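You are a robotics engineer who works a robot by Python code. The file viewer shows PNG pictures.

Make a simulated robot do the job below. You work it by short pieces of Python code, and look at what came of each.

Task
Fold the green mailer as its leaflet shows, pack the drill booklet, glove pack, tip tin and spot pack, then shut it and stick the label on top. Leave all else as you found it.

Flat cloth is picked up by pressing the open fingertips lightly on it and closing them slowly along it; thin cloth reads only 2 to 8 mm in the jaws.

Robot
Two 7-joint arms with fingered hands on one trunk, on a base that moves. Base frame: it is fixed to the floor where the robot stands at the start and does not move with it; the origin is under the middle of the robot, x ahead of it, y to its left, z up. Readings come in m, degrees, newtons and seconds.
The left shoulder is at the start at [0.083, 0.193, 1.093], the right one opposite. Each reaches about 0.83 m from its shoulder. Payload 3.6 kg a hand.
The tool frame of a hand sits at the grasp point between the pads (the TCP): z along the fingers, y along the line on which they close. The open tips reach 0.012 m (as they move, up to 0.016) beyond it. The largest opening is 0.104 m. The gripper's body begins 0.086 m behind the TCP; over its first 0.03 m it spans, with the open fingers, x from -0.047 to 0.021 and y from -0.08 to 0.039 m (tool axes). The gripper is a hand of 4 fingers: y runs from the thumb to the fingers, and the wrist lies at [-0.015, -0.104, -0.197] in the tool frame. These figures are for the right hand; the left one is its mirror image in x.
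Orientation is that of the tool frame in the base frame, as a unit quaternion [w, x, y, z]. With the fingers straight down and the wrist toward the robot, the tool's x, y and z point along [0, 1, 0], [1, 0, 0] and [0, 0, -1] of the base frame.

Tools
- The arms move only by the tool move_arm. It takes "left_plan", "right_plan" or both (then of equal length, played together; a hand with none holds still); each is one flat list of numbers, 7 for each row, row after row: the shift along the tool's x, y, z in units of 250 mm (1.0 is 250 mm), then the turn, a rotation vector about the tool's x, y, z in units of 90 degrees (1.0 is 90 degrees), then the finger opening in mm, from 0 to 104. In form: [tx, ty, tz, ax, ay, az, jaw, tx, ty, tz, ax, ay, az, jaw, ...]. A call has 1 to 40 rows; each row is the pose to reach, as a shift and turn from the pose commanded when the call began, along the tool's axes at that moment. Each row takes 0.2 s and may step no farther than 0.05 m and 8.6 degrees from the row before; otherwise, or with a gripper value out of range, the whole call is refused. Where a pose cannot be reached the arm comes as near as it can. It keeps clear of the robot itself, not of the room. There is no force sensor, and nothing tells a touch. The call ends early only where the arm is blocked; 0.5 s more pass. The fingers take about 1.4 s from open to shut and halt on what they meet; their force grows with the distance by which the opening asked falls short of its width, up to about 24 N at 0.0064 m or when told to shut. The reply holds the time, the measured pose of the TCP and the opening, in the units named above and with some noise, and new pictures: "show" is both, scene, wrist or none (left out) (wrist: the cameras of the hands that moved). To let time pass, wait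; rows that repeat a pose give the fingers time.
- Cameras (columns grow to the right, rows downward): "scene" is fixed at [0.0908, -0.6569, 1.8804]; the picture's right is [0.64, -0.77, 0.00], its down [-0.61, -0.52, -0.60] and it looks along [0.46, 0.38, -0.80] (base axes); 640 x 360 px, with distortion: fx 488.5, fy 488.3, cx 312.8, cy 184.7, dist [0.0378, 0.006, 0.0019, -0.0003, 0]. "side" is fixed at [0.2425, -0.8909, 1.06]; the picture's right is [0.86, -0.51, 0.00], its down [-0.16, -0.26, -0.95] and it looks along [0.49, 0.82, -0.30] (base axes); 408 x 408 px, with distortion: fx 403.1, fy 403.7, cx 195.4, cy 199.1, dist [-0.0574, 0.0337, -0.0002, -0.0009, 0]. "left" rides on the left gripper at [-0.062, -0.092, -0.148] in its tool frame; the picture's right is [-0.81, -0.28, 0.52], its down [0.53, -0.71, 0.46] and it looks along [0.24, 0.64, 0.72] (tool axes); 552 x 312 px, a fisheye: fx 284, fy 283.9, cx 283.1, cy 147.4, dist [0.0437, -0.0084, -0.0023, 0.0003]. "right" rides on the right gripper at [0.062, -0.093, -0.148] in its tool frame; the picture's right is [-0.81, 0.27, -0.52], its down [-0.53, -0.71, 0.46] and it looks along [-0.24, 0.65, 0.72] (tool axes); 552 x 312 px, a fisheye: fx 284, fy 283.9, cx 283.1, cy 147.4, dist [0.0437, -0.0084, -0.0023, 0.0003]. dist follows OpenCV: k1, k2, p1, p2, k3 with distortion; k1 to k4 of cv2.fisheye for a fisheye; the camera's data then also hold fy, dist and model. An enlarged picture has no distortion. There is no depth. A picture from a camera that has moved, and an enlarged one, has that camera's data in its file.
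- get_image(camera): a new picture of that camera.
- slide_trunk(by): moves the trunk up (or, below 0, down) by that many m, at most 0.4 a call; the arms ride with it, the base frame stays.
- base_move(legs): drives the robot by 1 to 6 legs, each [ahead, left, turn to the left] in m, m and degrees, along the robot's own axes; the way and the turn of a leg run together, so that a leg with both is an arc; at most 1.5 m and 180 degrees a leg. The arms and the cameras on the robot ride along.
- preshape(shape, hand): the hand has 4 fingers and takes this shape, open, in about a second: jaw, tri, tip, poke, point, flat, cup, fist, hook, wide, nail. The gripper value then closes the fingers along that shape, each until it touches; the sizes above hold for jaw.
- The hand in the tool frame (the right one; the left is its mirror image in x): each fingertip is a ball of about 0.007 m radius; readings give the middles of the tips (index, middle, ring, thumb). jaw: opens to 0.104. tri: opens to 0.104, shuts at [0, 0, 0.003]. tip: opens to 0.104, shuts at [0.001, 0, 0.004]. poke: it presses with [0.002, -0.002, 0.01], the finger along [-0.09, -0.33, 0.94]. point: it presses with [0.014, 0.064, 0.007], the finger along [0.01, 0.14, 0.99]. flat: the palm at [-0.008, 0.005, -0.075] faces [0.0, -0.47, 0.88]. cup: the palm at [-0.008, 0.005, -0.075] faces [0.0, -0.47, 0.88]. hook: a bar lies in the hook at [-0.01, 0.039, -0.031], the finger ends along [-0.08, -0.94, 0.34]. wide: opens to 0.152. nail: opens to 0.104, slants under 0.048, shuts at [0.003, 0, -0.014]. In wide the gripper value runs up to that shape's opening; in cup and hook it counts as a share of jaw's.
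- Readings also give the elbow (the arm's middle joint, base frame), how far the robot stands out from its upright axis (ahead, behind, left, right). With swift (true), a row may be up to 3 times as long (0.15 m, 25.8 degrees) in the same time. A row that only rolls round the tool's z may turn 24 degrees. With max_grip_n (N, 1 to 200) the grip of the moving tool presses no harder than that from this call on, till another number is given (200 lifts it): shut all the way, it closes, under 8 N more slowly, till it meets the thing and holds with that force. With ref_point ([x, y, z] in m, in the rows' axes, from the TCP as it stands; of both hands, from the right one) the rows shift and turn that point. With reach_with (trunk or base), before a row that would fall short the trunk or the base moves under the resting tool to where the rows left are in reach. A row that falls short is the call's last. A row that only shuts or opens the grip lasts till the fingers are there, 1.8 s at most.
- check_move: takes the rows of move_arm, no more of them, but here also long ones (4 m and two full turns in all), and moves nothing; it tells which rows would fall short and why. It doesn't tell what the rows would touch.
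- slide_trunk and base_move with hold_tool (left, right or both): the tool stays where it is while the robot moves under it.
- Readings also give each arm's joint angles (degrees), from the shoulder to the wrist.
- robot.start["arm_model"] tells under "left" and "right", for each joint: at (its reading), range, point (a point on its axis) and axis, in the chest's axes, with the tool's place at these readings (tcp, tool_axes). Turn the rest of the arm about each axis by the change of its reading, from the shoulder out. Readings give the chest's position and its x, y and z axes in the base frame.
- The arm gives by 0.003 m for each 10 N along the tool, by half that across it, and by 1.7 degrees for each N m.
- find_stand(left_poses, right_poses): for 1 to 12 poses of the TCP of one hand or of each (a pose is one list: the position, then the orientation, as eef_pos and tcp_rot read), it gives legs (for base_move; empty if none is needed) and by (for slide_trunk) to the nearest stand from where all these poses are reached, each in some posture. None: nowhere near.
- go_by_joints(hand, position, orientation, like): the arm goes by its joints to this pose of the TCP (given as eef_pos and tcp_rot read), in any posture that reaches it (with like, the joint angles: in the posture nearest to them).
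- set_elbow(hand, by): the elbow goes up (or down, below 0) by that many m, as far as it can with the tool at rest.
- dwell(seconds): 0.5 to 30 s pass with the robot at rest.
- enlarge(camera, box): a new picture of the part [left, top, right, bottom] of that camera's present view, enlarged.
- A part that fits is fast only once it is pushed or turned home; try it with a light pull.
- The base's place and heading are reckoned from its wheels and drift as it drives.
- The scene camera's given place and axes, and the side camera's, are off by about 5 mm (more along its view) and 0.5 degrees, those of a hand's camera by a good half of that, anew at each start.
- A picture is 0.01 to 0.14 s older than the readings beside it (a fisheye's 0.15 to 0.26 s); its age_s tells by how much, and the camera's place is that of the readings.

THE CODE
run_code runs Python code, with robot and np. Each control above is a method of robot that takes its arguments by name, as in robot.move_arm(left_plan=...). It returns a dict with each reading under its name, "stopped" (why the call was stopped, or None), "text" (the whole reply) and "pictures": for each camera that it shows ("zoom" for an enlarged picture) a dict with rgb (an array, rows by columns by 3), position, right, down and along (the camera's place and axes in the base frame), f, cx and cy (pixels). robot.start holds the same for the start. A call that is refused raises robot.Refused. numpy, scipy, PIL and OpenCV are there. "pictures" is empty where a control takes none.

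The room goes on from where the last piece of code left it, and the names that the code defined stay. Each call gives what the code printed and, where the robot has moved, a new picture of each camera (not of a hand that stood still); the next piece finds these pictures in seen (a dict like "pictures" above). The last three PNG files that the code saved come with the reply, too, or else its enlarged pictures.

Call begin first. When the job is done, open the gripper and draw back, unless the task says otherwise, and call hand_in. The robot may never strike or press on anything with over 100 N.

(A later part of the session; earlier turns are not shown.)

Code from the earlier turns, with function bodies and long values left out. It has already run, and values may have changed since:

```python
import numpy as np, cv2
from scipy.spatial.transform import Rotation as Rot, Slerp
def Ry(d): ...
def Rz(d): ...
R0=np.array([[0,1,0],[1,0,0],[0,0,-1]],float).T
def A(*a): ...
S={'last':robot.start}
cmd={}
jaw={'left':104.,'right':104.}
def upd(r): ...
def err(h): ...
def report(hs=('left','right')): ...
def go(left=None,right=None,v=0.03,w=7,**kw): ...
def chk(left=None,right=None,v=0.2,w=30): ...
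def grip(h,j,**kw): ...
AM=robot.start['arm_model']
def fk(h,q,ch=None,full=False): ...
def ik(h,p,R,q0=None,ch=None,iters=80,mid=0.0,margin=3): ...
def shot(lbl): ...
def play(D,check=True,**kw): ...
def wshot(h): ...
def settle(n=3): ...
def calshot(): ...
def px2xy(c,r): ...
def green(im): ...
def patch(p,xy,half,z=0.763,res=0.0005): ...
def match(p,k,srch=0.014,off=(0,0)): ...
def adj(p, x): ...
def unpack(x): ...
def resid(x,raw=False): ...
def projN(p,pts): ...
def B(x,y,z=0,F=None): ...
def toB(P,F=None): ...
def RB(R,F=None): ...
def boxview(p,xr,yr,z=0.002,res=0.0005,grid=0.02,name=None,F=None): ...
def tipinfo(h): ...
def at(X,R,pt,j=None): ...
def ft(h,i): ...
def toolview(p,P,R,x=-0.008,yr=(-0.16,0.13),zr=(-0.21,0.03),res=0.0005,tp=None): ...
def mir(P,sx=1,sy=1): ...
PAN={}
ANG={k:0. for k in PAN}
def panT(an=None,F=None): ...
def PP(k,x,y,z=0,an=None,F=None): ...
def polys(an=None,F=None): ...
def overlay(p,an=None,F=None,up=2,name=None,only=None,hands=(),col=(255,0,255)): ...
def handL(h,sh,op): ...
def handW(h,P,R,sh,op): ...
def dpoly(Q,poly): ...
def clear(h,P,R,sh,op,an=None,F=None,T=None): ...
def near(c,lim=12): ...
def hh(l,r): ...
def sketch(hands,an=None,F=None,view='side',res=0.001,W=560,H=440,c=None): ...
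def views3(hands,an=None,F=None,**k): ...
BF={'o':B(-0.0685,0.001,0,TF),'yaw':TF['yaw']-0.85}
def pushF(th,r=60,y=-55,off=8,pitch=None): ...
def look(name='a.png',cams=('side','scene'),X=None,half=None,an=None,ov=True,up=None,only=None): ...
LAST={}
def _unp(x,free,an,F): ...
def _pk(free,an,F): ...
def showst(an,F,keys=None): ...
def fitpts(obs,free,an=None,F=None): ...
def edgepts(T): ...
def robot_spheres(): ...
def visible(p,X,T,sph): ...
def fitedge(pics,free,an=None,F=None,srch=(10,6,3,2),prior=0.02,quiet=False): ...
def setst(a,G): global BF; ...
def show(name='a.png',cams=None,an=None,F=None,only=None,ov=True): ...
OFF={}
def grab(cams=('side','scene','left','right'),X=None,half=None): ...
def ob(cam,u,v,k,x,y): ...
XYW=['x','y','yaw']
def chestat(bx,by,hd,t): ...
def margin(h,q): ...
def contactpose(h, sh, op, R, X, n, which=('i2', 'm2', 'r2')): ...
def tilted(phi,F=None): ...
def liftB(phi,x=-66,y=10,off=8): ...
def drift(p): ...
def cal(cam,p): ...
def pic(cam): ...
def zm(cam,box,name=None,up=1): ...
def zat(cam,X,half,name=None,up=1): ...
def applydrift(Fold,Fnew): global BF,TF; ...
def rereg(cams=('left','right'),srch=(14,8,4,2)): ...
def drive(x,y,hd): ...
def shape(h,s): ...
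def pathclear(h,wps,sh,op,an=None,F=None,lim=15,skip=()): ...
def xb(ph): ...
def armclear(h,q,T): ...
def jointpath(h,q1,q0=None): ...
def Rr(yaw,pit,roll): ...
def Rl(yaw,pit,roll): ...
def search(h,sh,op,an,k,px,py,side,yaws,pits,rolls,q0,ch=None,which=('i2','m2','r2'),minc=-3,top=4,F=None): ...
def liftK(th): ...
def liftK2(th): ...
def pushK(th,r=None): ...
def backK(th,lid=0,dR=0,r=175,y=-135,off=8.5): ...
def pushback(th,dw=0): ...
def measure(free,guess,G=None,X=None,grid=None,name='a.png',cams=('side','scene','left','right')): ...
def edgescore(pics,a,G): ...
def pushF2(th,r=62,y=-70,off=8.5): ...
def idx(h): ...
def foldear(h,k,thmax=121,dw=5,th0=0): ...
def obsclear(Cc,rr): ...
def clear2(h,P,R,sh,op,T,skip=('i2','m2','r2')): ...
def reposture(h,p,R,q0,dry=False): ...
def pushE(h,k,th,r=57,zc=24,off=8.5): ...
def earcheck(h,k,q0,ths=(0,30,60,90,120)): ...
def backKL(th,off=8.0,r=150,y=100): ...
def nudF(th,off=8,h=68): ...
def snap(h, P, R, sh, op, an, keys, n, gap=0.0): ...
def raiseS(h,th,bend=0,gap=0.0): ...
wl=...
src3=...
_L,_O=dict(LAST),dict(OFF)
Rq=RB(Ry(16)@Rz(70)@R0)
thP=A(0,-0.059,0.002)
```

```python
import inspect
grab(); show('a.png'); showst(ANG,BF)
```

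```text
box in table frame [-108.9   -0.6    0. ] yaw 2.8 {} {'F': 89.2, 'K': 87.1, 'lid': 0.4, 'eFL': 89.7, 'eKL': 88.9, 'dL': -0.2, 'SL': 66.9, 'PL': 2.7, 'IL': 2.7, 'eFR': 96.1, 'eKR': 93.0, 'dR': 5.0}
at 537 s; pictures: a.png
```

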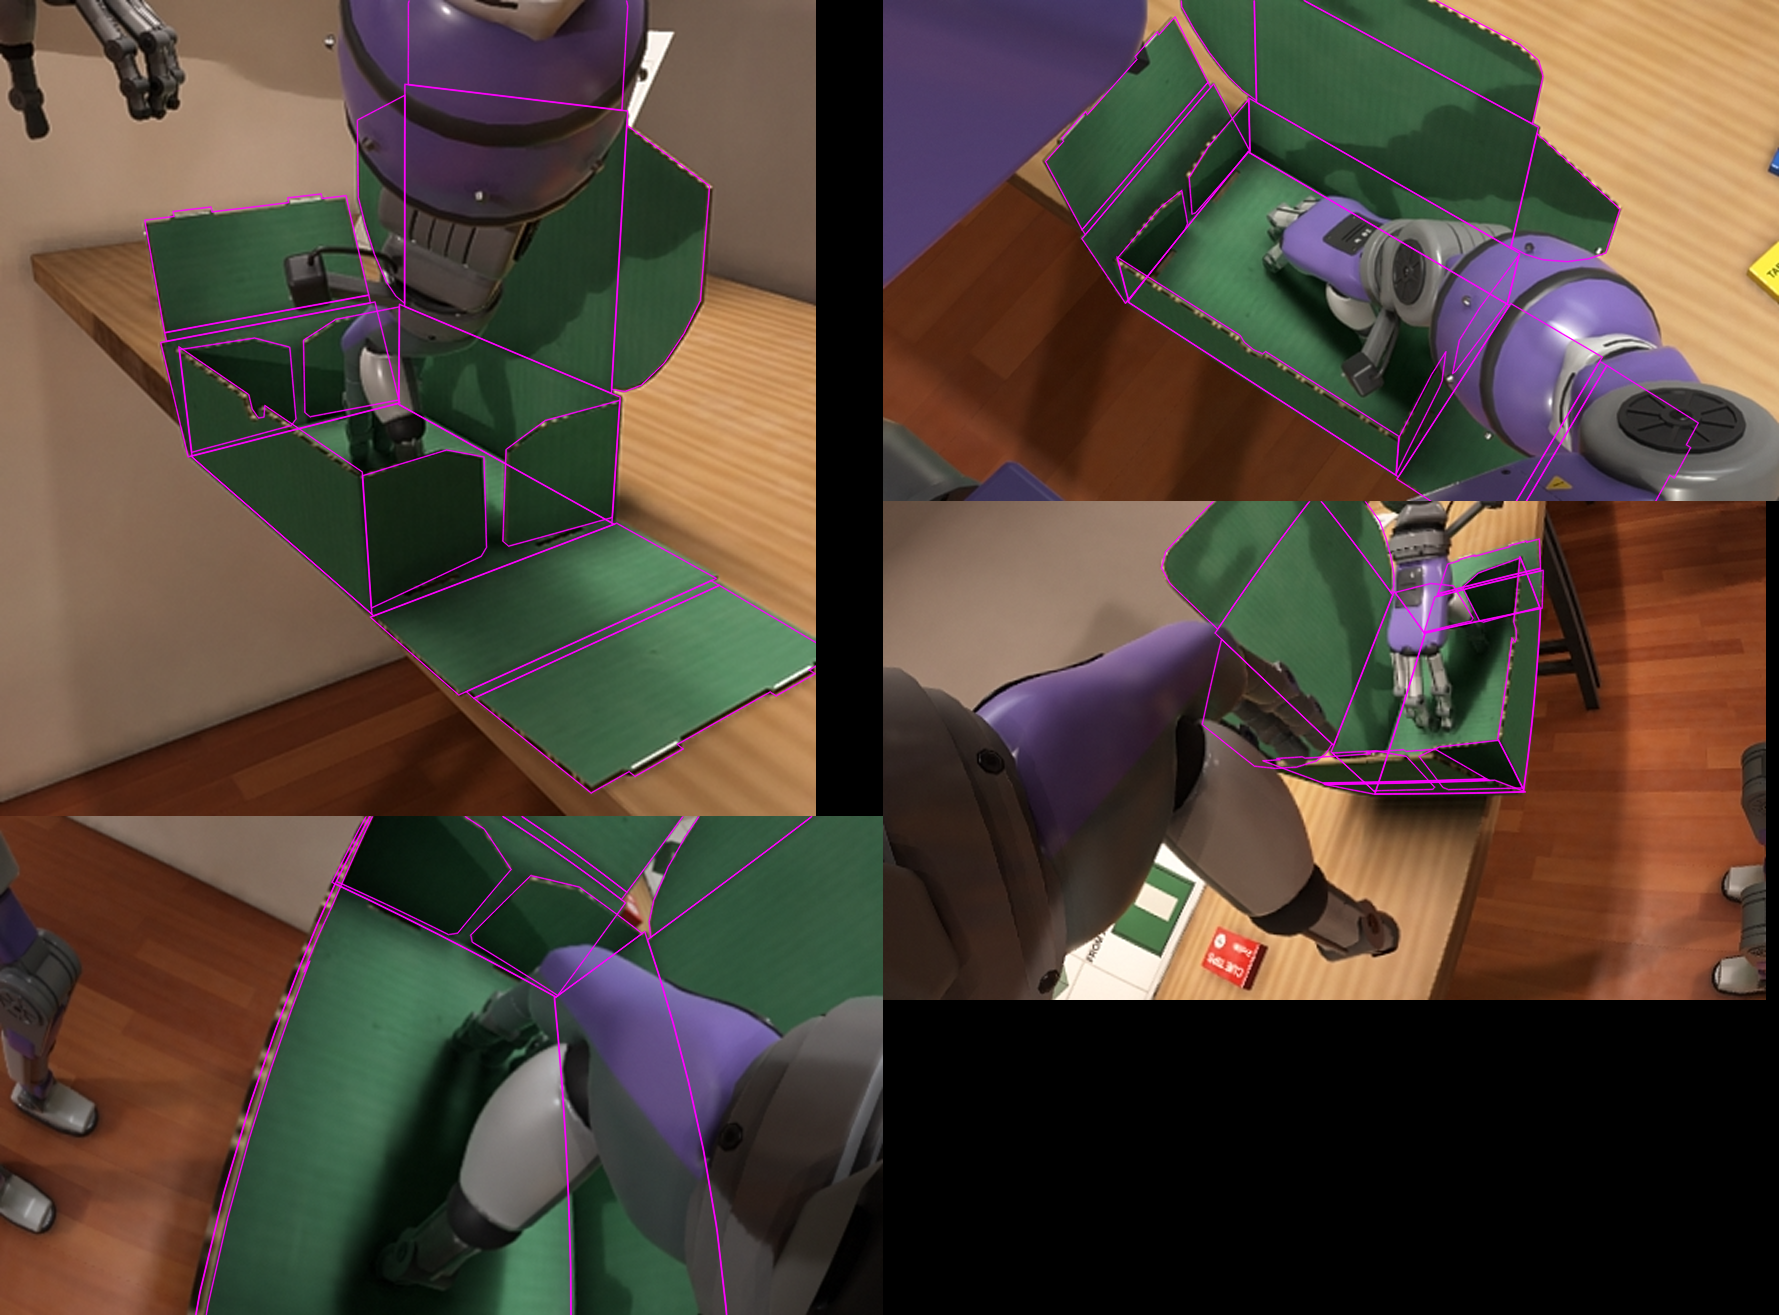

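```python
for th in (0,10,30,60,90):
    (P,R,_),an=raiseS('right',th,10); print(th,np.round(toB(P)*1000,1),np.round(Rot.from_matrix(Rz(-BF['yaw'])@R@R0.T).as_euler('zyx',degrees=True),1),an)
print(S['last']['left_shape'],S['last']['right_shape'],jaw)
```

```text
0 [ -91.2 -283.6  -58.7] [ 37.1 -45.6  28.4] {'SR': 0, 'PR': 5.0, 'IR': 5.0}
10 [ -85.3 -285.9  -34.1] [ 42.5 -42.3  31.7] {'SR': 10, 'PR': 5.0, 'IR': 5.0}
30 [ -65.6 -278.    17.9] [ 57.4 -29.8  37.9] {'SR': 30, 'PR': 5.0, 'IR': 5.0}
60 [ -20.6 -240.9   73.8] [79.7 -7.9 37.1] {'SR': 60, 'PR': 5.0, 'IR': 5.0}
90 [   2.2 -176.7   93.9] [88.4 -1.1 35. ] {'SR': 90, 'PR': 5.0, 'IR': 5.0}
jaw jaw {'left': 80.0, 'right': np.float64(104.0)}
at 537 s; pictures: none, as the robot has not moved
```

```python
p,R=cmd['right']
w=[(p+A(0,0,0.02),None),(B(-0.004,-0.03,0.125),None),(B(-0.02,-0.17,0.14),None)]
pathclear('right',w[1:],'jaw',104,skip=('i2','m2','r2','t2'))
go(right=w,v=0.02)
shape('right','point')
RLh=RB(Rz(-78)@R0); PLh=B(-0.002,0.047,0.013)
q,e=ik('left',PLh,RLh,mid=0.3); print(np.round(q),e,armclear('left',q,panT()),near(clear('left',PLh,RLh,'jaw',80),40))
def raiseS2(h,th,x,y,bend=0,gap=0.0):
    s=1 if h=='left' else -1; n_='L' if s>0 else 'R'; an={'S'+n_:th,'P'+n_:bend/2,'I'+n_:bend/2}
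    yaw=np.interp(th,[0,20,45,70,90],[25,35,65,85,88]); pit=np.interp(th,[0,20,45,70,90],[-52,-50,-42,-35,-35])
    R=RB(Rz(-s*yaw)@Ry(pit)@R0); P=at(PP(('S' if y<204 else 'I')+n_,x,s*y,-8,an),R,idx(h))[0]
    P=snap(h,P,R,'point',0,an,['S'+n_,'I'+n_],-panT(an)['S'+n_][0][:,2],gap); return (P,R,None),an
for th,x,y,g in [(0,-72,192,0.006),(0,-72,192,0),(6,-72,192,0),(12,-72,192,0),(18,-66,192,0),(30,-50,192,0)]:
    (P,R,_),an=raiseS2('right',th,x,y,0,g); print(th,np.round(toB(P+R@idx('right'))*1000,1),near(clear('right',P,R,'point',0,an),20))
```

```text
right min clearance (21.0, 'base', 'm1') at 0 of 19
R p [ 0.4791 -0.4723  0.9025] err mm [-1.6 -0.2  1.5] deg [ 0.1 -0.   0.4] open 0.0971 q [ 111   64 -116  105  118  -40  -60] elb [ 0.28 -0.74  1.22]
[-63. 144.  39. 109.  48.  -5.  30.] 0.08474094726796567 (70, 'IL') base:-0(m2) K:35(r0) lid:37(palm) eFL:21(t2) eKL:26(t2) SL:24(t2) IL:14(wrist) table:2(m2)
0 [ -72.  -192.   -23.9] SR:6(i1) PR:8(i1) IR:10(i1) table:2(i2)
0 [ -72.  -192.   -17.3] SR:0(i1) PR:3(i1) IR:6(i1) table:2(i2)
6 [ -72.  -193.5   -9.5] SR:0(i1) PR:2(i1) IR:5(i1) table:2(i2)
12 [ -72.  -194.    -1.3] SR:0(i1) PR:2(i1) IR:4(i1) table:2(i2)
18 [ -66.  -193.7    6.7] SR:0(i1) PR:-0(i1) IR:0(i1) table:1(i2)
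30 [ -50.  -190.2   22.6] SR:2(i2) PR:1(i1) IR:0(i0) table:-2(r1)
at 545 s; pictures: scene, right, side
```

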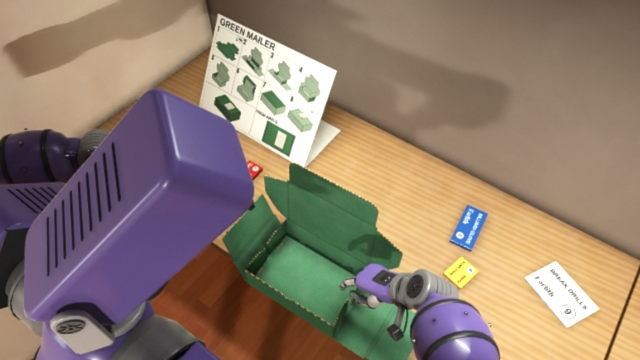

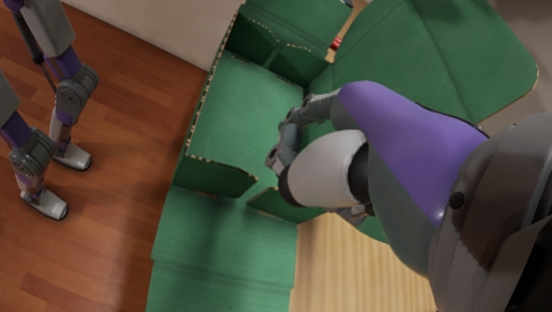

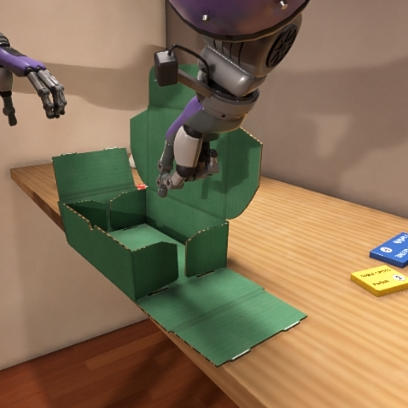

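```python
print(AM['left']['range'],AM['right']['range'])
def allsols(h,P,R,n=40,ch=None,seed=0):
    rng=np.random.default_rng(seed); rg=np.array(AM[h]['range']); out=[]
    for i in range(n):
        q,e=ik(h,P,R,rng.uniform(rg[:,0],rg[:,1]),ch,iters=60,mid=0.3)
        if e<1e-3 and not any(np.abs(q-o).max()<12 for o in out): out.append(q)
    return out
T=panT()
for q in allsols('left',PLh,RLh): print(np.round(q),margin('left',q),armclear('left',q,T),np.round(fk('left',q,full=True)[2][3],2))
wl=[(B(-0.03,0.10,0.20),RB(Rz(-70)@R0)),(B(-0.002,0.047,0.13),RLh),(PLh,RLh)]
chk(left=wl); pathclear('left',wl,'jaw',80,skip=('i2','m2','r2','t2'));
report()
```

```text
[[-66.0, 170.0], [-23.0, 147.0], [-147.0, 147.0], [2.0, 144.0], [-164.0, 164.0], [-115.0, 115.0], [-172.0, 172.0]] [[-66.0, 170.0], [-23.0, 147.0], [-147.0, 147.0], [2.0, 144.0], [-164.0, 164.0], [-115.0, 115.0], [-172.0, 172.0]]
[  42.   19.  -37.   92. -129.   68.  138.] 33.745147993112624 (-3, 'IL') [ 0.2  -0.01  0.96]
[ 109.   20. -141.   92. -131.    2. -144.] 6.243704260088862 (19, 'IL') [0.37 0.01 1.2 ]
[ 107.   22. -138.   92. -109.    4. -169.] 3.0 (19, 'IL') [0.37 0.02 1.19]
[ 110.   18. -144.   92.  130.    2.  -43.] 3.0 (19, 'IL') [0.38 0.   1.21]
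[ 109.   20. -142.   92. -161.    1. -113.] 3.032387216084544 (19, 'IL') [0.37 0.01 1.2 ]
[ 47.  25. -48.  92.  56. -61. -36.] 47.79034985424893 (3, 'IL') [0.22 0.02 0.98]
[ 57.  31. -63.  92.  63. -52. -29.] 52.058746148674544 (10, 'IL') [0.25 0.05 1.02]
[ 109.   19. -142.   92.   16.   -1.   70.] 4.98784686094416 (19, 'IL') [0.37 0.01 1.2 ]
[  58.   31.  -64.   92. -117.   51.  151.] 20.79428959078888 (11, 'IL') [0.25 0.05 1.02]
every row is in reach
left fingertips at the last pose, as now bent (base frame): [[0.482, -0.301, 0.77], [0.498, -0.297, 0.77], [0.515, -0.291, 0.774], [0.457, -0.21, 0.772]]
left min clearance (13.0, 'base', 'm1') at 26 of 27
L p [ 0.3704 -0.0527  0.9786] err mm [ 1.1 -0.4 -2.4] deg [-0.1 -0.  -0.2] open 0.0794 q [-22  76  30 137  86 -42 -19] elb [0.04 0.21 1.18]
R p [ 0.4787 -0.4725  0.9018] err mm [-2.  -0.4  0.8] deg [0.  0.  0.4] open 0.0002 q [ 111   64 -116  105  118  -40  -60] elb [ 0.28 -0.74  1.22]
at 545 s; pictures: scene, side
```

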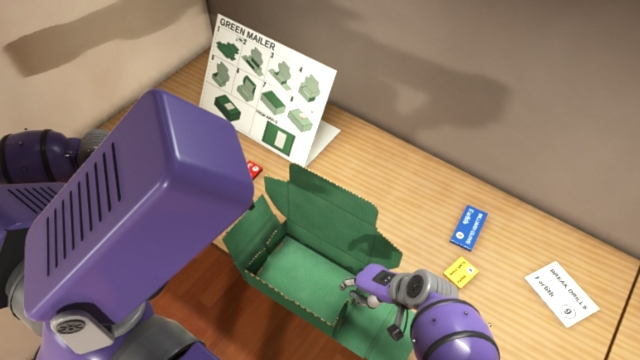

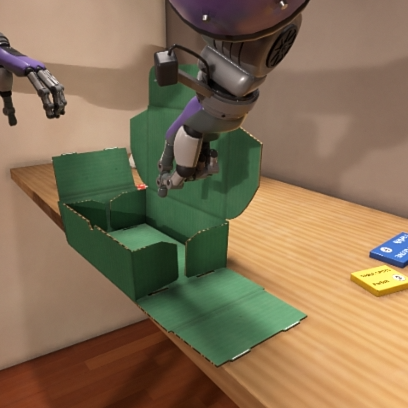

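```python
PLh=B(-0.002,0.008,0.013)
go(right=[(B(-0.03,-0.22,0.13),None)],v=0.03)
wl=[(B(-0.04,0.10,0.20),RB(Rz(-66)@Ry(-3)@R0)),(B(-0.006,0.012,0.125),RLh)]
pathclear('left',wl,'jaw',80); print(hh((wl[-1][0],RLh,'jaw',80),(*cmd['right'],'point',0)))
go(left=wl,v=0.03)
q,e=ik('left',PLh,RLh); print(np.round(q),e,armclear('left',q,panT()))
```

```text
R p [ 0.4762 -0.5242  0.8916] err mm [-0.6 -1.3  0.6] deg [ 0.1 -0.   0.2] open 0.0002 q [ 111   70 -116  101  124  -44  -72] elb [ 0.26 -0.76  1.22]
left min clearance (36.3, 'IL', 't2') at 9 of 21
(106, 'm1', 'i2')
L p [ 0.4718 -0.2912  0.8865] err mm [-0.9 -1.5  0.5] deg [-0.1 -0.   0.3] open 0.0794 q [ 58  24 -50 106  56 -74 -18] elb [0.27 0.02 1.01]
[ 51.  21. -53.  90.  54. -60. -31.] 3.1872723107614454e-06 (-3, 'IL')
at 549 s; pictures: scene, right, left, side
```

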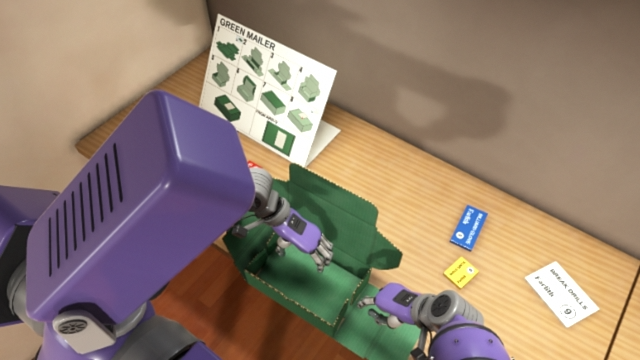

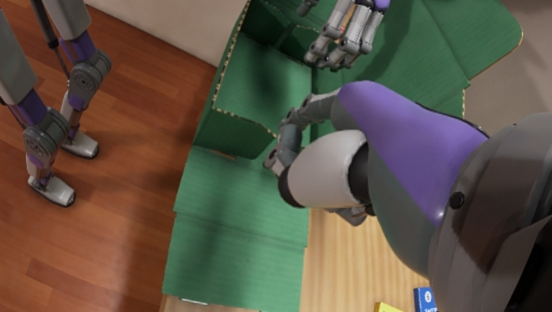

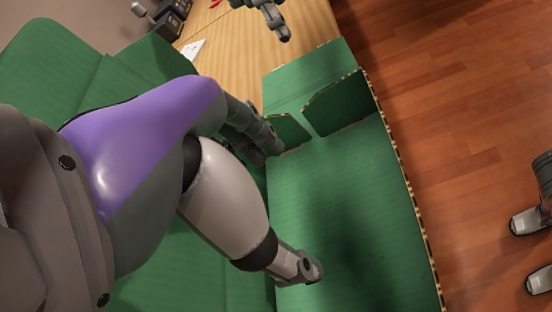

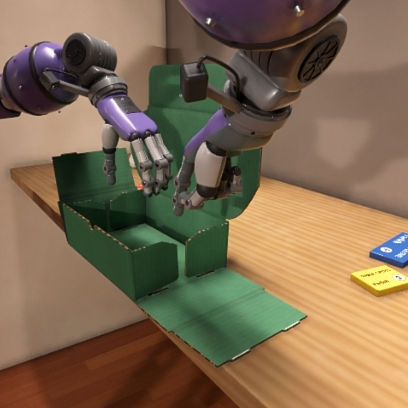

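```python
r=upd(robot.set_elbow(hand='left',by=0.15)); report(['left'])
measure(XYW+['F','K','eFR','eKR','SL'],{})
PLh=B(-0.002,0.008,0.013); RLh=RB(Rz(-78)@R0)
go(left=[(PLh+A(0,0,0.04),RLh)],v=0.02); print(armclear('left',S['last']['left_joint angles'],panT()))
```

```text
L p [ 0.472  -0.2913  0.887 ] err mm [-0.7 -1.6  1. ] deg [-0.1 -0.   0.3] open 0.0794 q [ 96  34 -99 106  72 -40   1] elb [0.34 0.07 1.16]
score 603 box in table frame [-107.7   -0.1    0. ] yaw 2.8 {} {'F': 88.6, 'K': 87.5, 'lid': 0.4, 'eFL': 89.7, 'eKL': 88.9, 'dL': -0.2, 'SL': 65.8, 'PL': 2.7, 'IL': 2.7, 'eFR': 95.7, 'eKR': 91.0, 'dR': 5.0}
L p [ 0.4761 -0.293   0.8121] err mm [-2.2 -0.4 -1.9] deg [-0.1  0.1  0.1] open 0.0794 q [  89   30 -102   96   70  -33   -4] elb [0.33 0.05 1.12]
(56, 'lid')
at 552 s; pictures: scene, left, side, a.png
```

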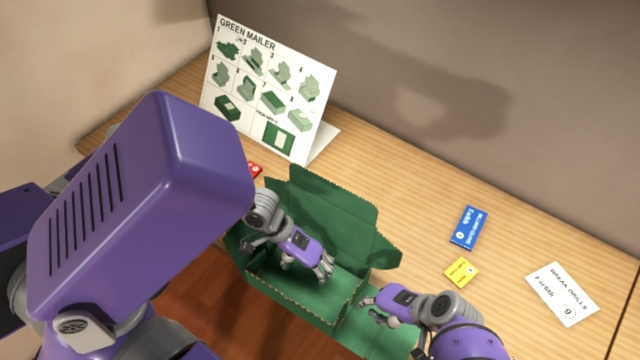

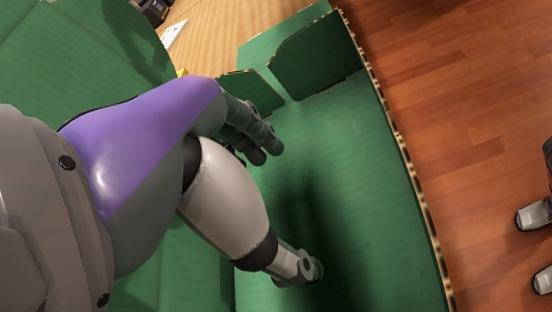

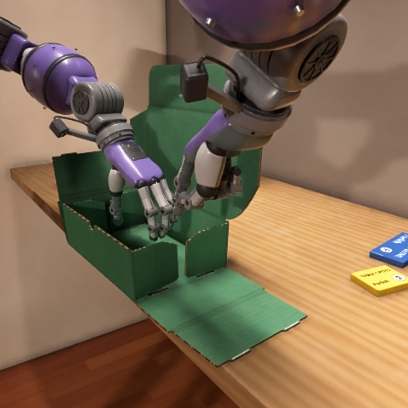

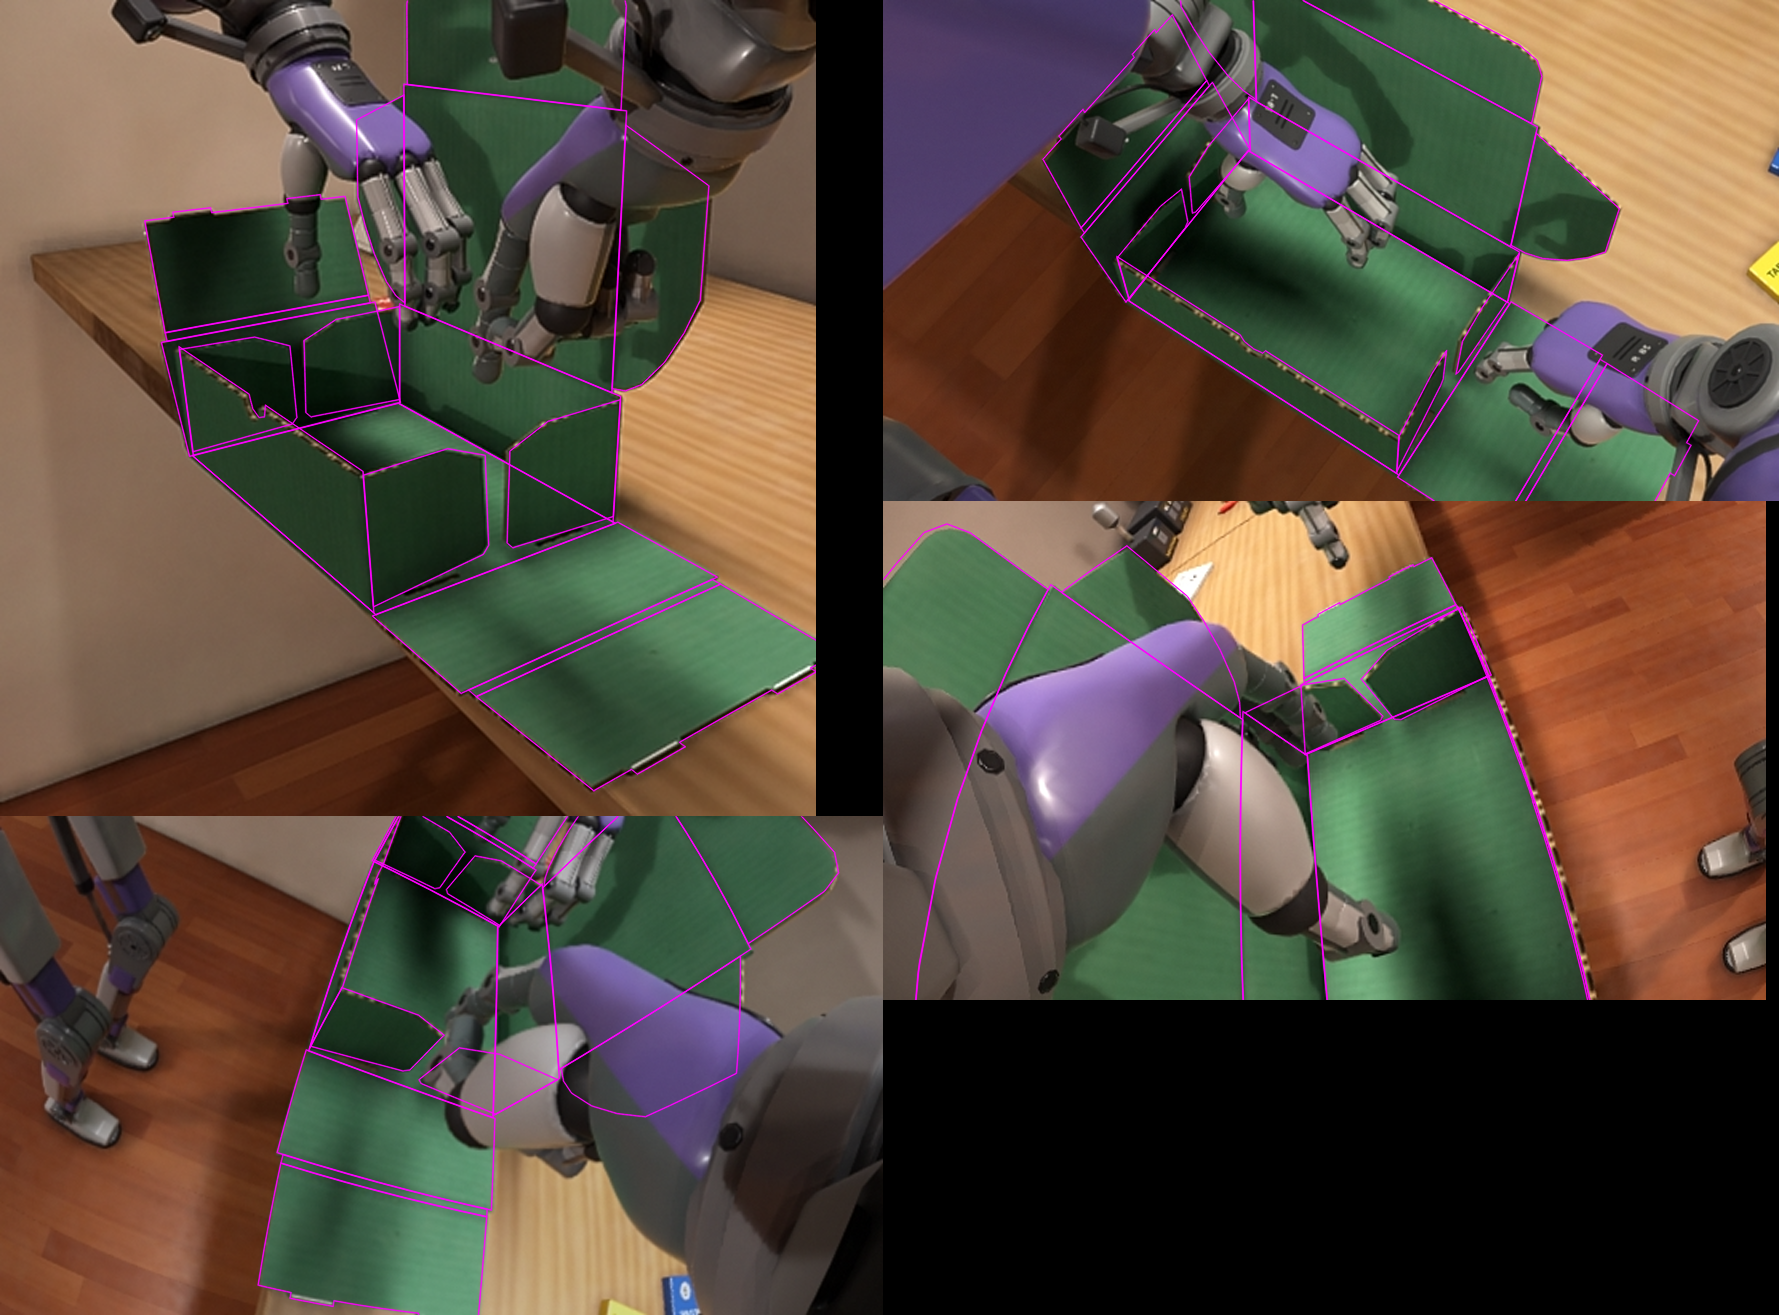

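```python
go(left=[(PLh+A(0,0,0.004),RLh),(PLh+A(0,0,-0.007),RLh)],v=0.008); print(armclear('left',S['last']['left_joint angles'],panT()))
Rn=RB(Rz(78)@Ry(4)@R0)
def nudE(k,th,r=46,zc=65,off=8.5,h='right',R=None):
    sy=-1 if k[2]=='R' else 1; sx=-1 if k[1]=='F' else 1
    return at(PP(k,sx*(80.5+zc),sy*(122+r),off,{k:th}),Rn if R is None else R,idx(h))
p0=nudE('eFR',96,off=15)
w=[(p0[0]+A(0,0,0.05),Rn),p0]
pathclear('right',w,'point',0); print(near(clear('right',*nudE('eFR',87)[:2],'point',0,{'eFR':87}),15)); print(hh((*cmd['left'],'jaw',80),(*p0[:2],'point',0)))
print(PAN['eFR'][3])
```

```text
L p [ 0.4795 -0.2952  0.7737] err mm [ 1.2 -2.6  6.7] deg [-0.4 -0.2  0. ] open 0.0782 q [  85   28 -103   89   71  -29   -9] elb [0.33 0.03 1.1 ]
(29, 'IL')
right min clearance (6.7, 'eFR', 'i2') at 7 of 8
eFR:0(i2)
(63, 'i0', 'i2')
[(-84, -122), (-84, -195), (-88, -199), (-142, -199), (-154, -174), (-157, -122)]
at 554 s; pictures: scene, left, side
```

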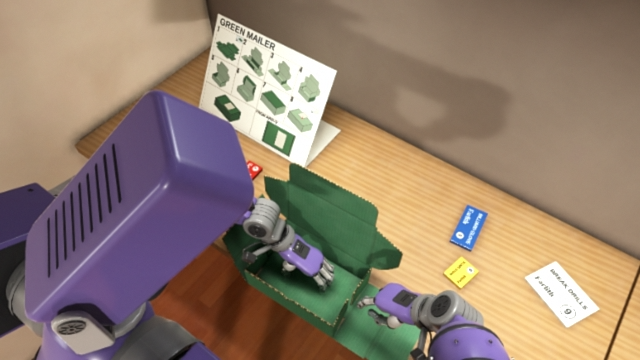

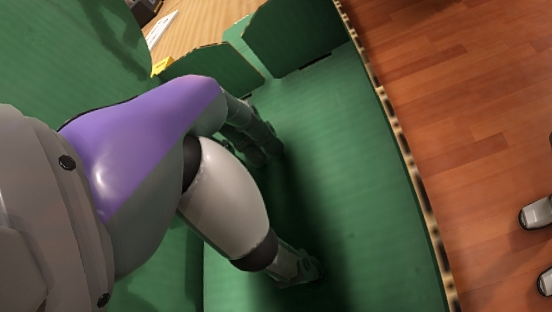

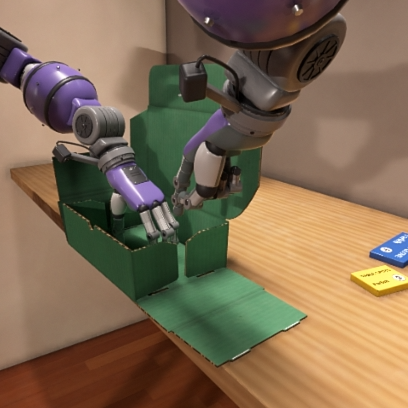

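```python
go(right=w,v=0.02)
go(right=[nudE('eFR',96),nudE('eFR',87)],v=0.003)
go(right=[nudE('eFR',90,off=15),(nudE('eFR',90,off=15)[0]+A(0,0,0.04),Rn),(B(-0.05,-0.22,0.12),Rn)],v=0.015)
measure(XYW+['F','K','eFR','eKR'],{'eFR':90})
```

```text
R p [ 0.4623 -0.4704  0.8308] err mm [-2.2 -0.1 -1.9] deg [ 0.2 -0.1  0.2] open 0.0002 q [ 105   59 -120  102  113  -33  -60] elb [ 0.3  -0.72  1.2 ]
R p [ 0.4677 -0.4837  0.8332] err mm [-0.6 -0.2  0.5] deg [ 0.2 -0.1  0.3] open 0.0002 q [ 104   60 -118  100  115  -35  -64] elb [ 0.29 -0.73  1.2 ]
R p [ 0.4574 -0.5249  0.8802] err mm [-1.  -0.1 -0.8] deg [ 0.2 -0.1  0.2] open 0.0002 q [ 112   70 -119  105  117  -43  -67] elb [ 0.26 -0.76  1.22]
score 448 box in table frame [-108.7   -0.8    0. ] yaw 2.9 {} {'F': 89.1, 'K': 87.5, 'lid': 0.4, 'eFL': 89.7, 'eKL': 88.9, 'dL': -0.2, 'SL': 65.8, 'PL': 2.7, 'IL': 2.7, 'eFR': 87.2, 'eKR': 94.0, 'dR': 5.0}
at 560 s; pictures: scene, right, side, a.png
```

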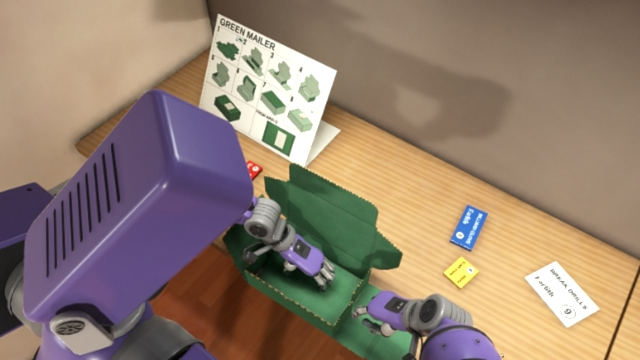

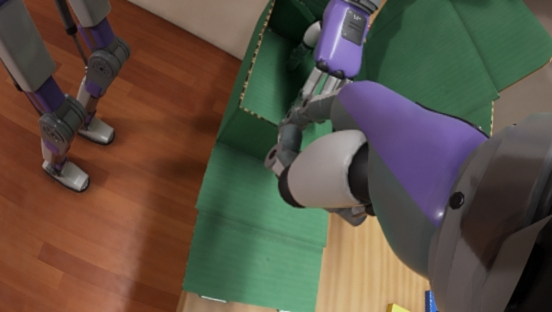

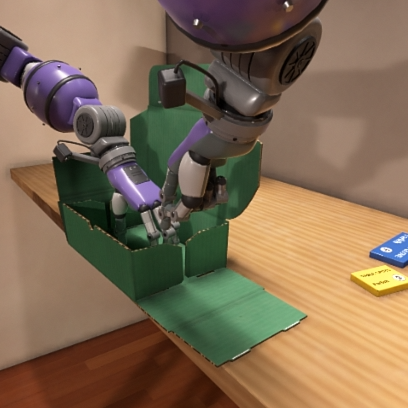

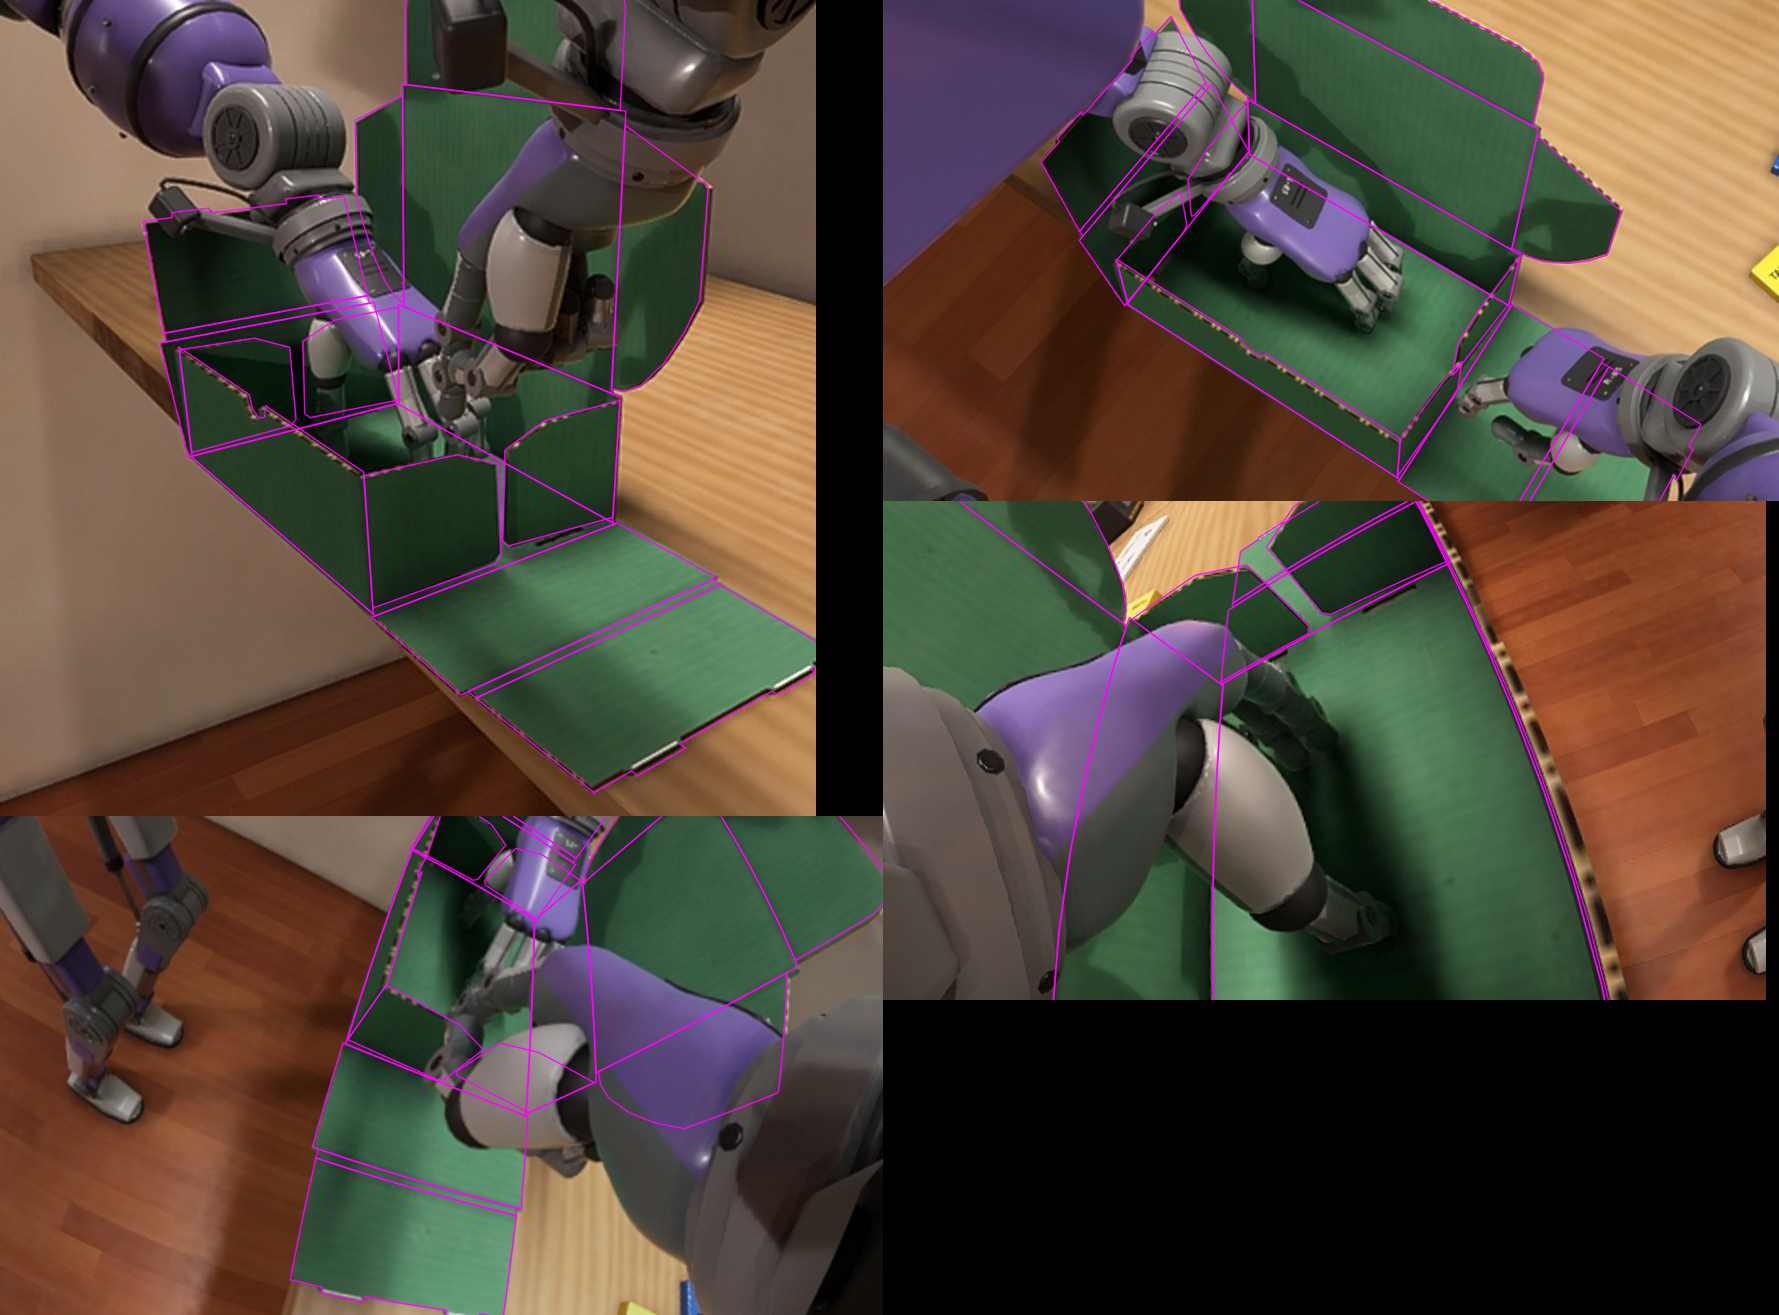

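```python
for yaw in (78,65,50):
    R=RB(Rz(yaw)@Ry(2)@R0)
    for r_,zc in((58,63),(64,60)):
        p=nudE('eKR',88,r_,zc,R=R); print(yaw,r_,near(clear('right',p[0],R,'point',0,{'eKR':88}),25),hh((*cmd['left'],'jaw',80),(p[0],R,'point',0)))
```

```text
78 58 eFR:24(i2) eKR:0(i2) dR:6(palm) (57, 'm0', 'i2')
78 64 eFR:18(i2) eKR:0(i2) dR:12(palm) (57, 'm0', 'i2')
65 58 eFR:24(i2) eKR:-0(i2) dR:16(palm) (57, 'm0', 'i2')
65 64 eFR:18(i2) eKR:-0(i2) dR:22(palm) (57, 'm0', 'i2')
50 58 eFR:24(i2) eKR:-0(i2) (58, 'm0', 'i2')
50 64 eFR:18(i2) eKR:-0(i2) (57, 'm0', 'i2')
at 560 s; pictures: none, as the robot has not moved
```

```python
Rk=RB(Rz(55)@Ry(2)@R0)
p0=nudE('eKR',94,60,62,off=16,R=Rk)
w=[(p0[0]+A(0,0,0.05),Rk),p0]; pathclear('right',w,'point',0)
go(right=w,v=0.02)
go(right=[nudE('eKR',94,60,62,R=Rk),nudE('eKR',88.5,60,62,R=Rk)],v=0.003)
p1=nudE('eKR',90,60,62,off=16,R=Rk)
go(right=[p1,(p1[0]+A(0,0,0.045),Rk),(B(-0.08,-0.25,0.11),RB(Rz(45)@Ry(-15)@R0))],v=0.02)
measure(XYW+['F','K','eFR','eKR'],{'eKR':89})
(P0,Rs0,_),an=raiseS2('right',0,-73,192,0,0.007)
for q in allsols('right',P0,Rs0,20): print(np.round(q),margin('right',q),armclear('right',q,panT()),np.round(fk('right',q,full=True)[2][3],2))
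```

```text
right min clearance (7.1, 'eKR', 'i2') at 9 of 10
R p [ 0.4989 -0.4636  0.8289] err mm [-1.2 -2.3  0. ] deg [0.1 0.1 0.5] open 0.0002 q [ 107   58 -123  102   94  -21  -23] elb [ 0.31 -0.72  1.2 ]
R p [ 0.4997 -0.4754  0.8286] err mm [-0.5 -0.8 -0.4] deg [ 0.2 -0.1  0.5] open 0.0002 q [ 106   60 -122  102   97  -22  -28] elb [ 0.3  -0.73  1.2 ]
R p [ 0.4309 -0.5583  0.8713] err mm [-0.8  0.7  0.3] deg [-0.1 -0.1  0.4] open 0.0002 q [  91   89 -110  114  150  -14  -90] elb [ 0.15 -0.79  1.22]
score 450 box in table frame [-108.6   -1.     0. ] yaw 3.0 {} {'F': 89.0, 'K': 87.6, 'lid': 0.4, 'eFL': 89.7, 'eKL': 88.9, 'dL': -0.2, 'SL': 65.8, 'PL': 2.7, 'IL': 2.7, 'eFR': 87.2, 'eKR': 87.4, 'dR': 5.0}
[  12.   40.  -42.   58. -155.  -60. -169.] 3.0 (179, 'table') [ 0.1  -0.67  0.98]
[  23.   -6.   68.   58.   82.  -93. -127.] 16.894479498640326 (179, 'table') [ 0.13 -0.48  0.92]
[  5.  17.   9.  58. -35.  63.  40.] 40.379353312940566 (179, 'table') [ 0.05 -0.59  0.94]
[ 15.  -1.  48.  58. -79.  81.  52.] 22.4487888168855 (179, 'table') [ 0.09 -0.5   0.92]
[  12.    2.   42.   58.  107.  -78. -128.] 24.61610213136161 (179, 'table') [ 0.08 -0.52  0.93]
[  8.   9.  26.  58. -56.  70.  47.] 31.719599512850092 (179, 'table') [ 0.06 -0.55  0.93]
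[ 16.  43. -51.  58.  34.  62.   7.] 52.719688025058154 (179, 'table') [ 0.11 -0.68  0.99]
at 566 s; pictures: scene, right, side, a.png
```

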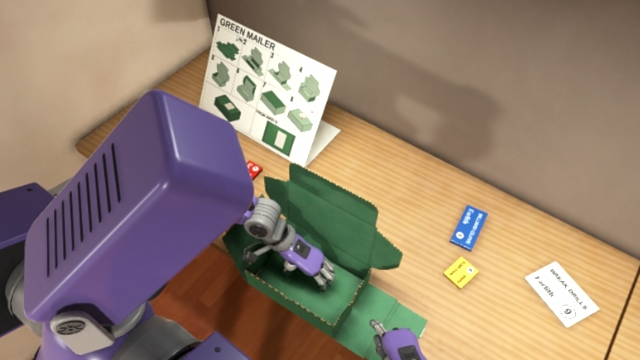

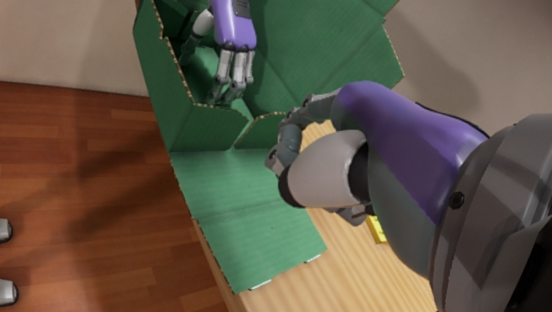

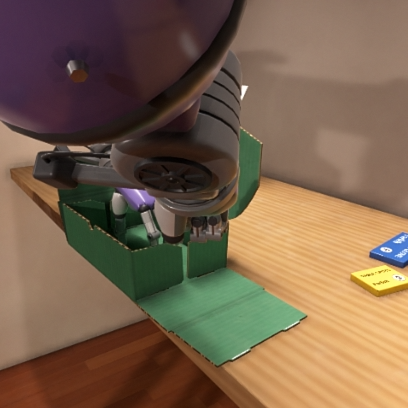

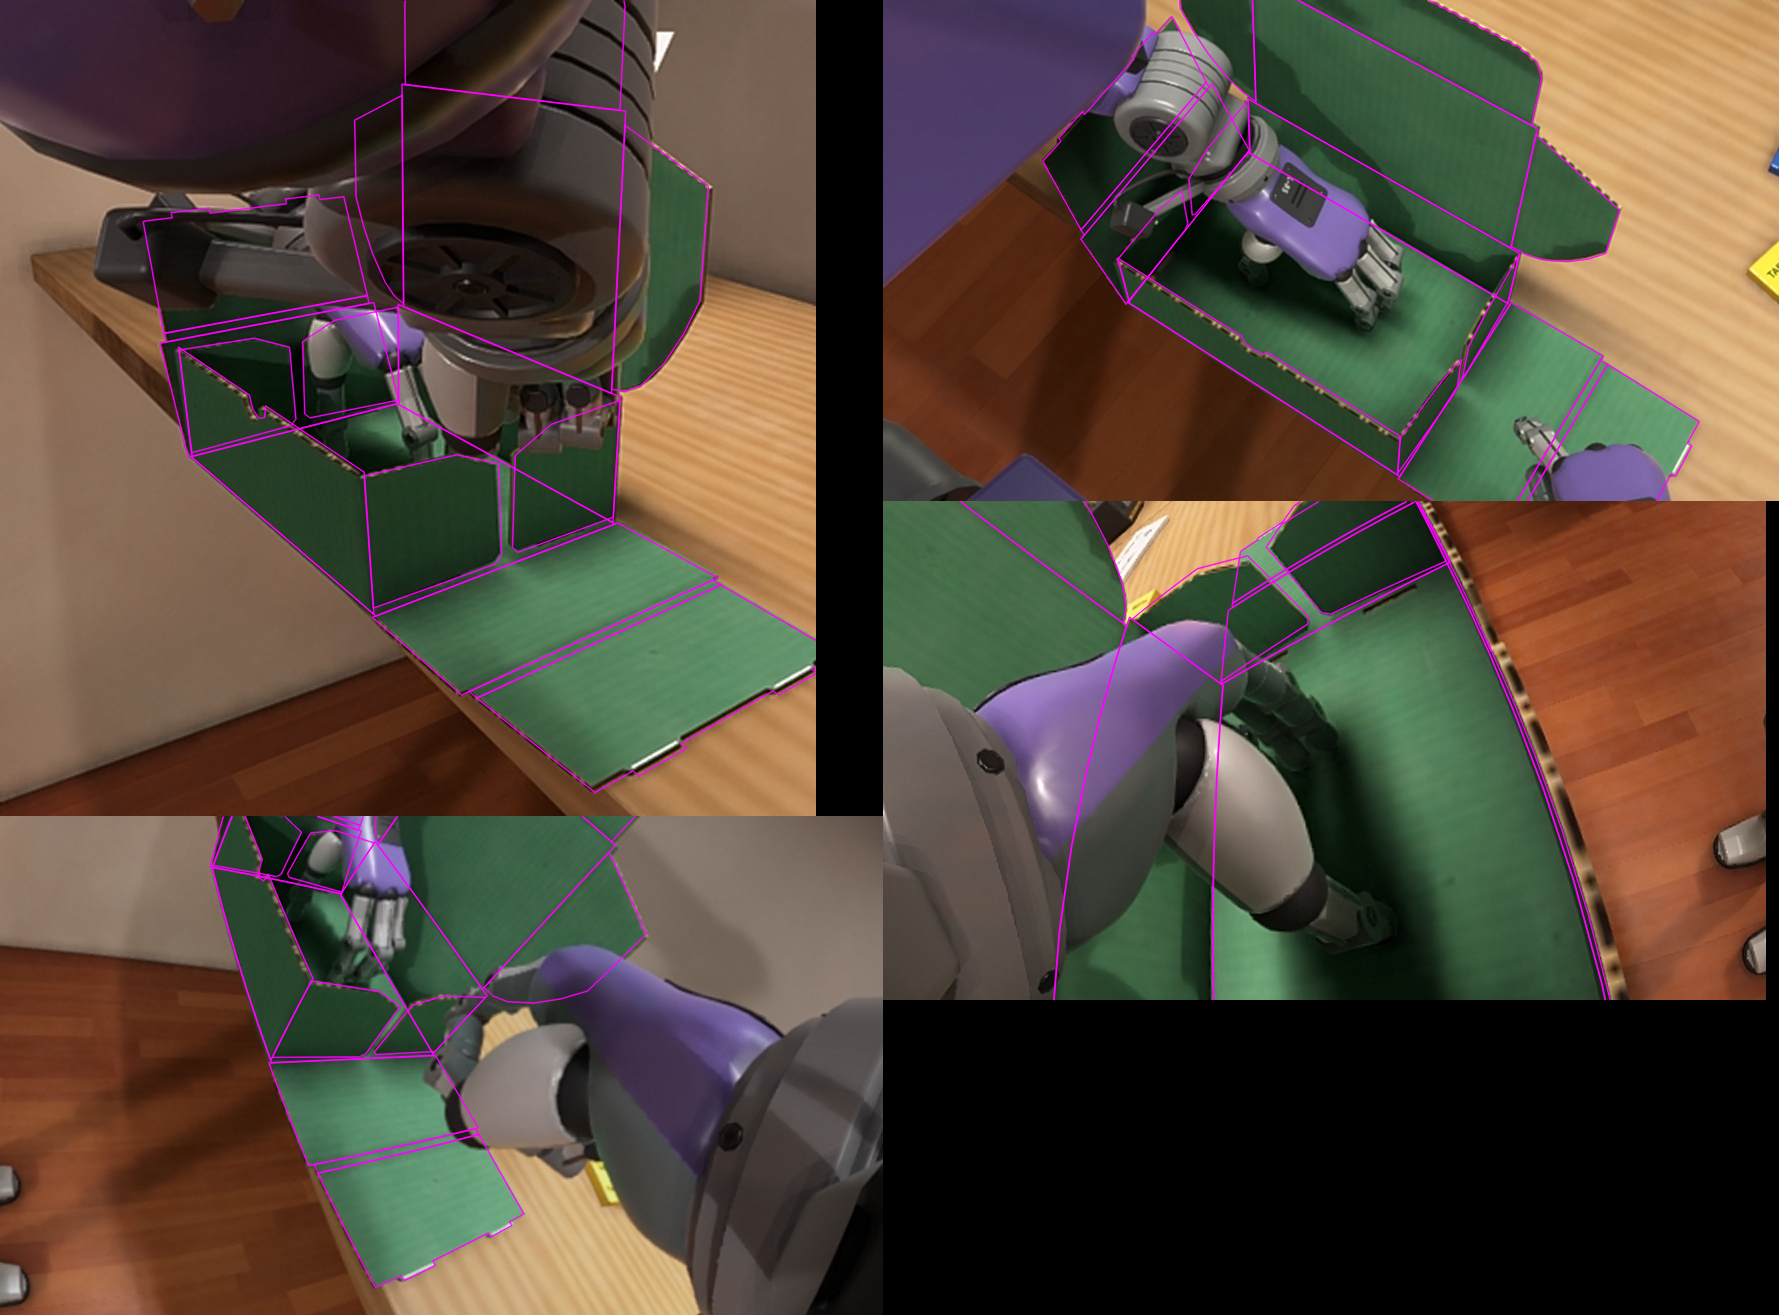

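```python
r=upd(robot.set_elbow(hand='right',by=-0.2)); report(['right'])
d0=Rs0@A(0,0.14,0.99); dh=A(d0[0],d0[1],0); dh/=np.linalg.norm(dh)
Pa=P0-0.04*dh
wa=[(Pa-0.03*dh+A(0,0,0.08),Rs0),(Pa,Rs0)]
pathclear('right',wa,'point',0); chk(right=wa+[(P0,Rs0)])
```

```text
R p [ 0.4299 -0.5574  0.872 ] err mm [-1.8  1.6  1. ] deg [-0.1 -0.1  0.4] open 0.0002 q [ 133   93 -148  116  136  -16  -77] elb [ 0.14 -0.8   1.2 ]
right min clearance (25.5, 'SR', 'i2') at 13 of 15
right hand would fall short: row 1, 2, 3, 4 (row 1: joint 3, 5 at its end (1 is at the shoulder); short by 0.053 m and 17.0 degrees; another posture of the arm reaches the last pose; with reach_with the robot looks for a place from which the rows are in reach)
right fingertips at the last pose, as now bent (base frame): [[0.431, -0.501, 0.736], [0.369, -0.569, 0.718], [0.372, -0.584, 0.718], [0.394, -0.519, 0.729]]
at 570 s; pictures: scene, side
```

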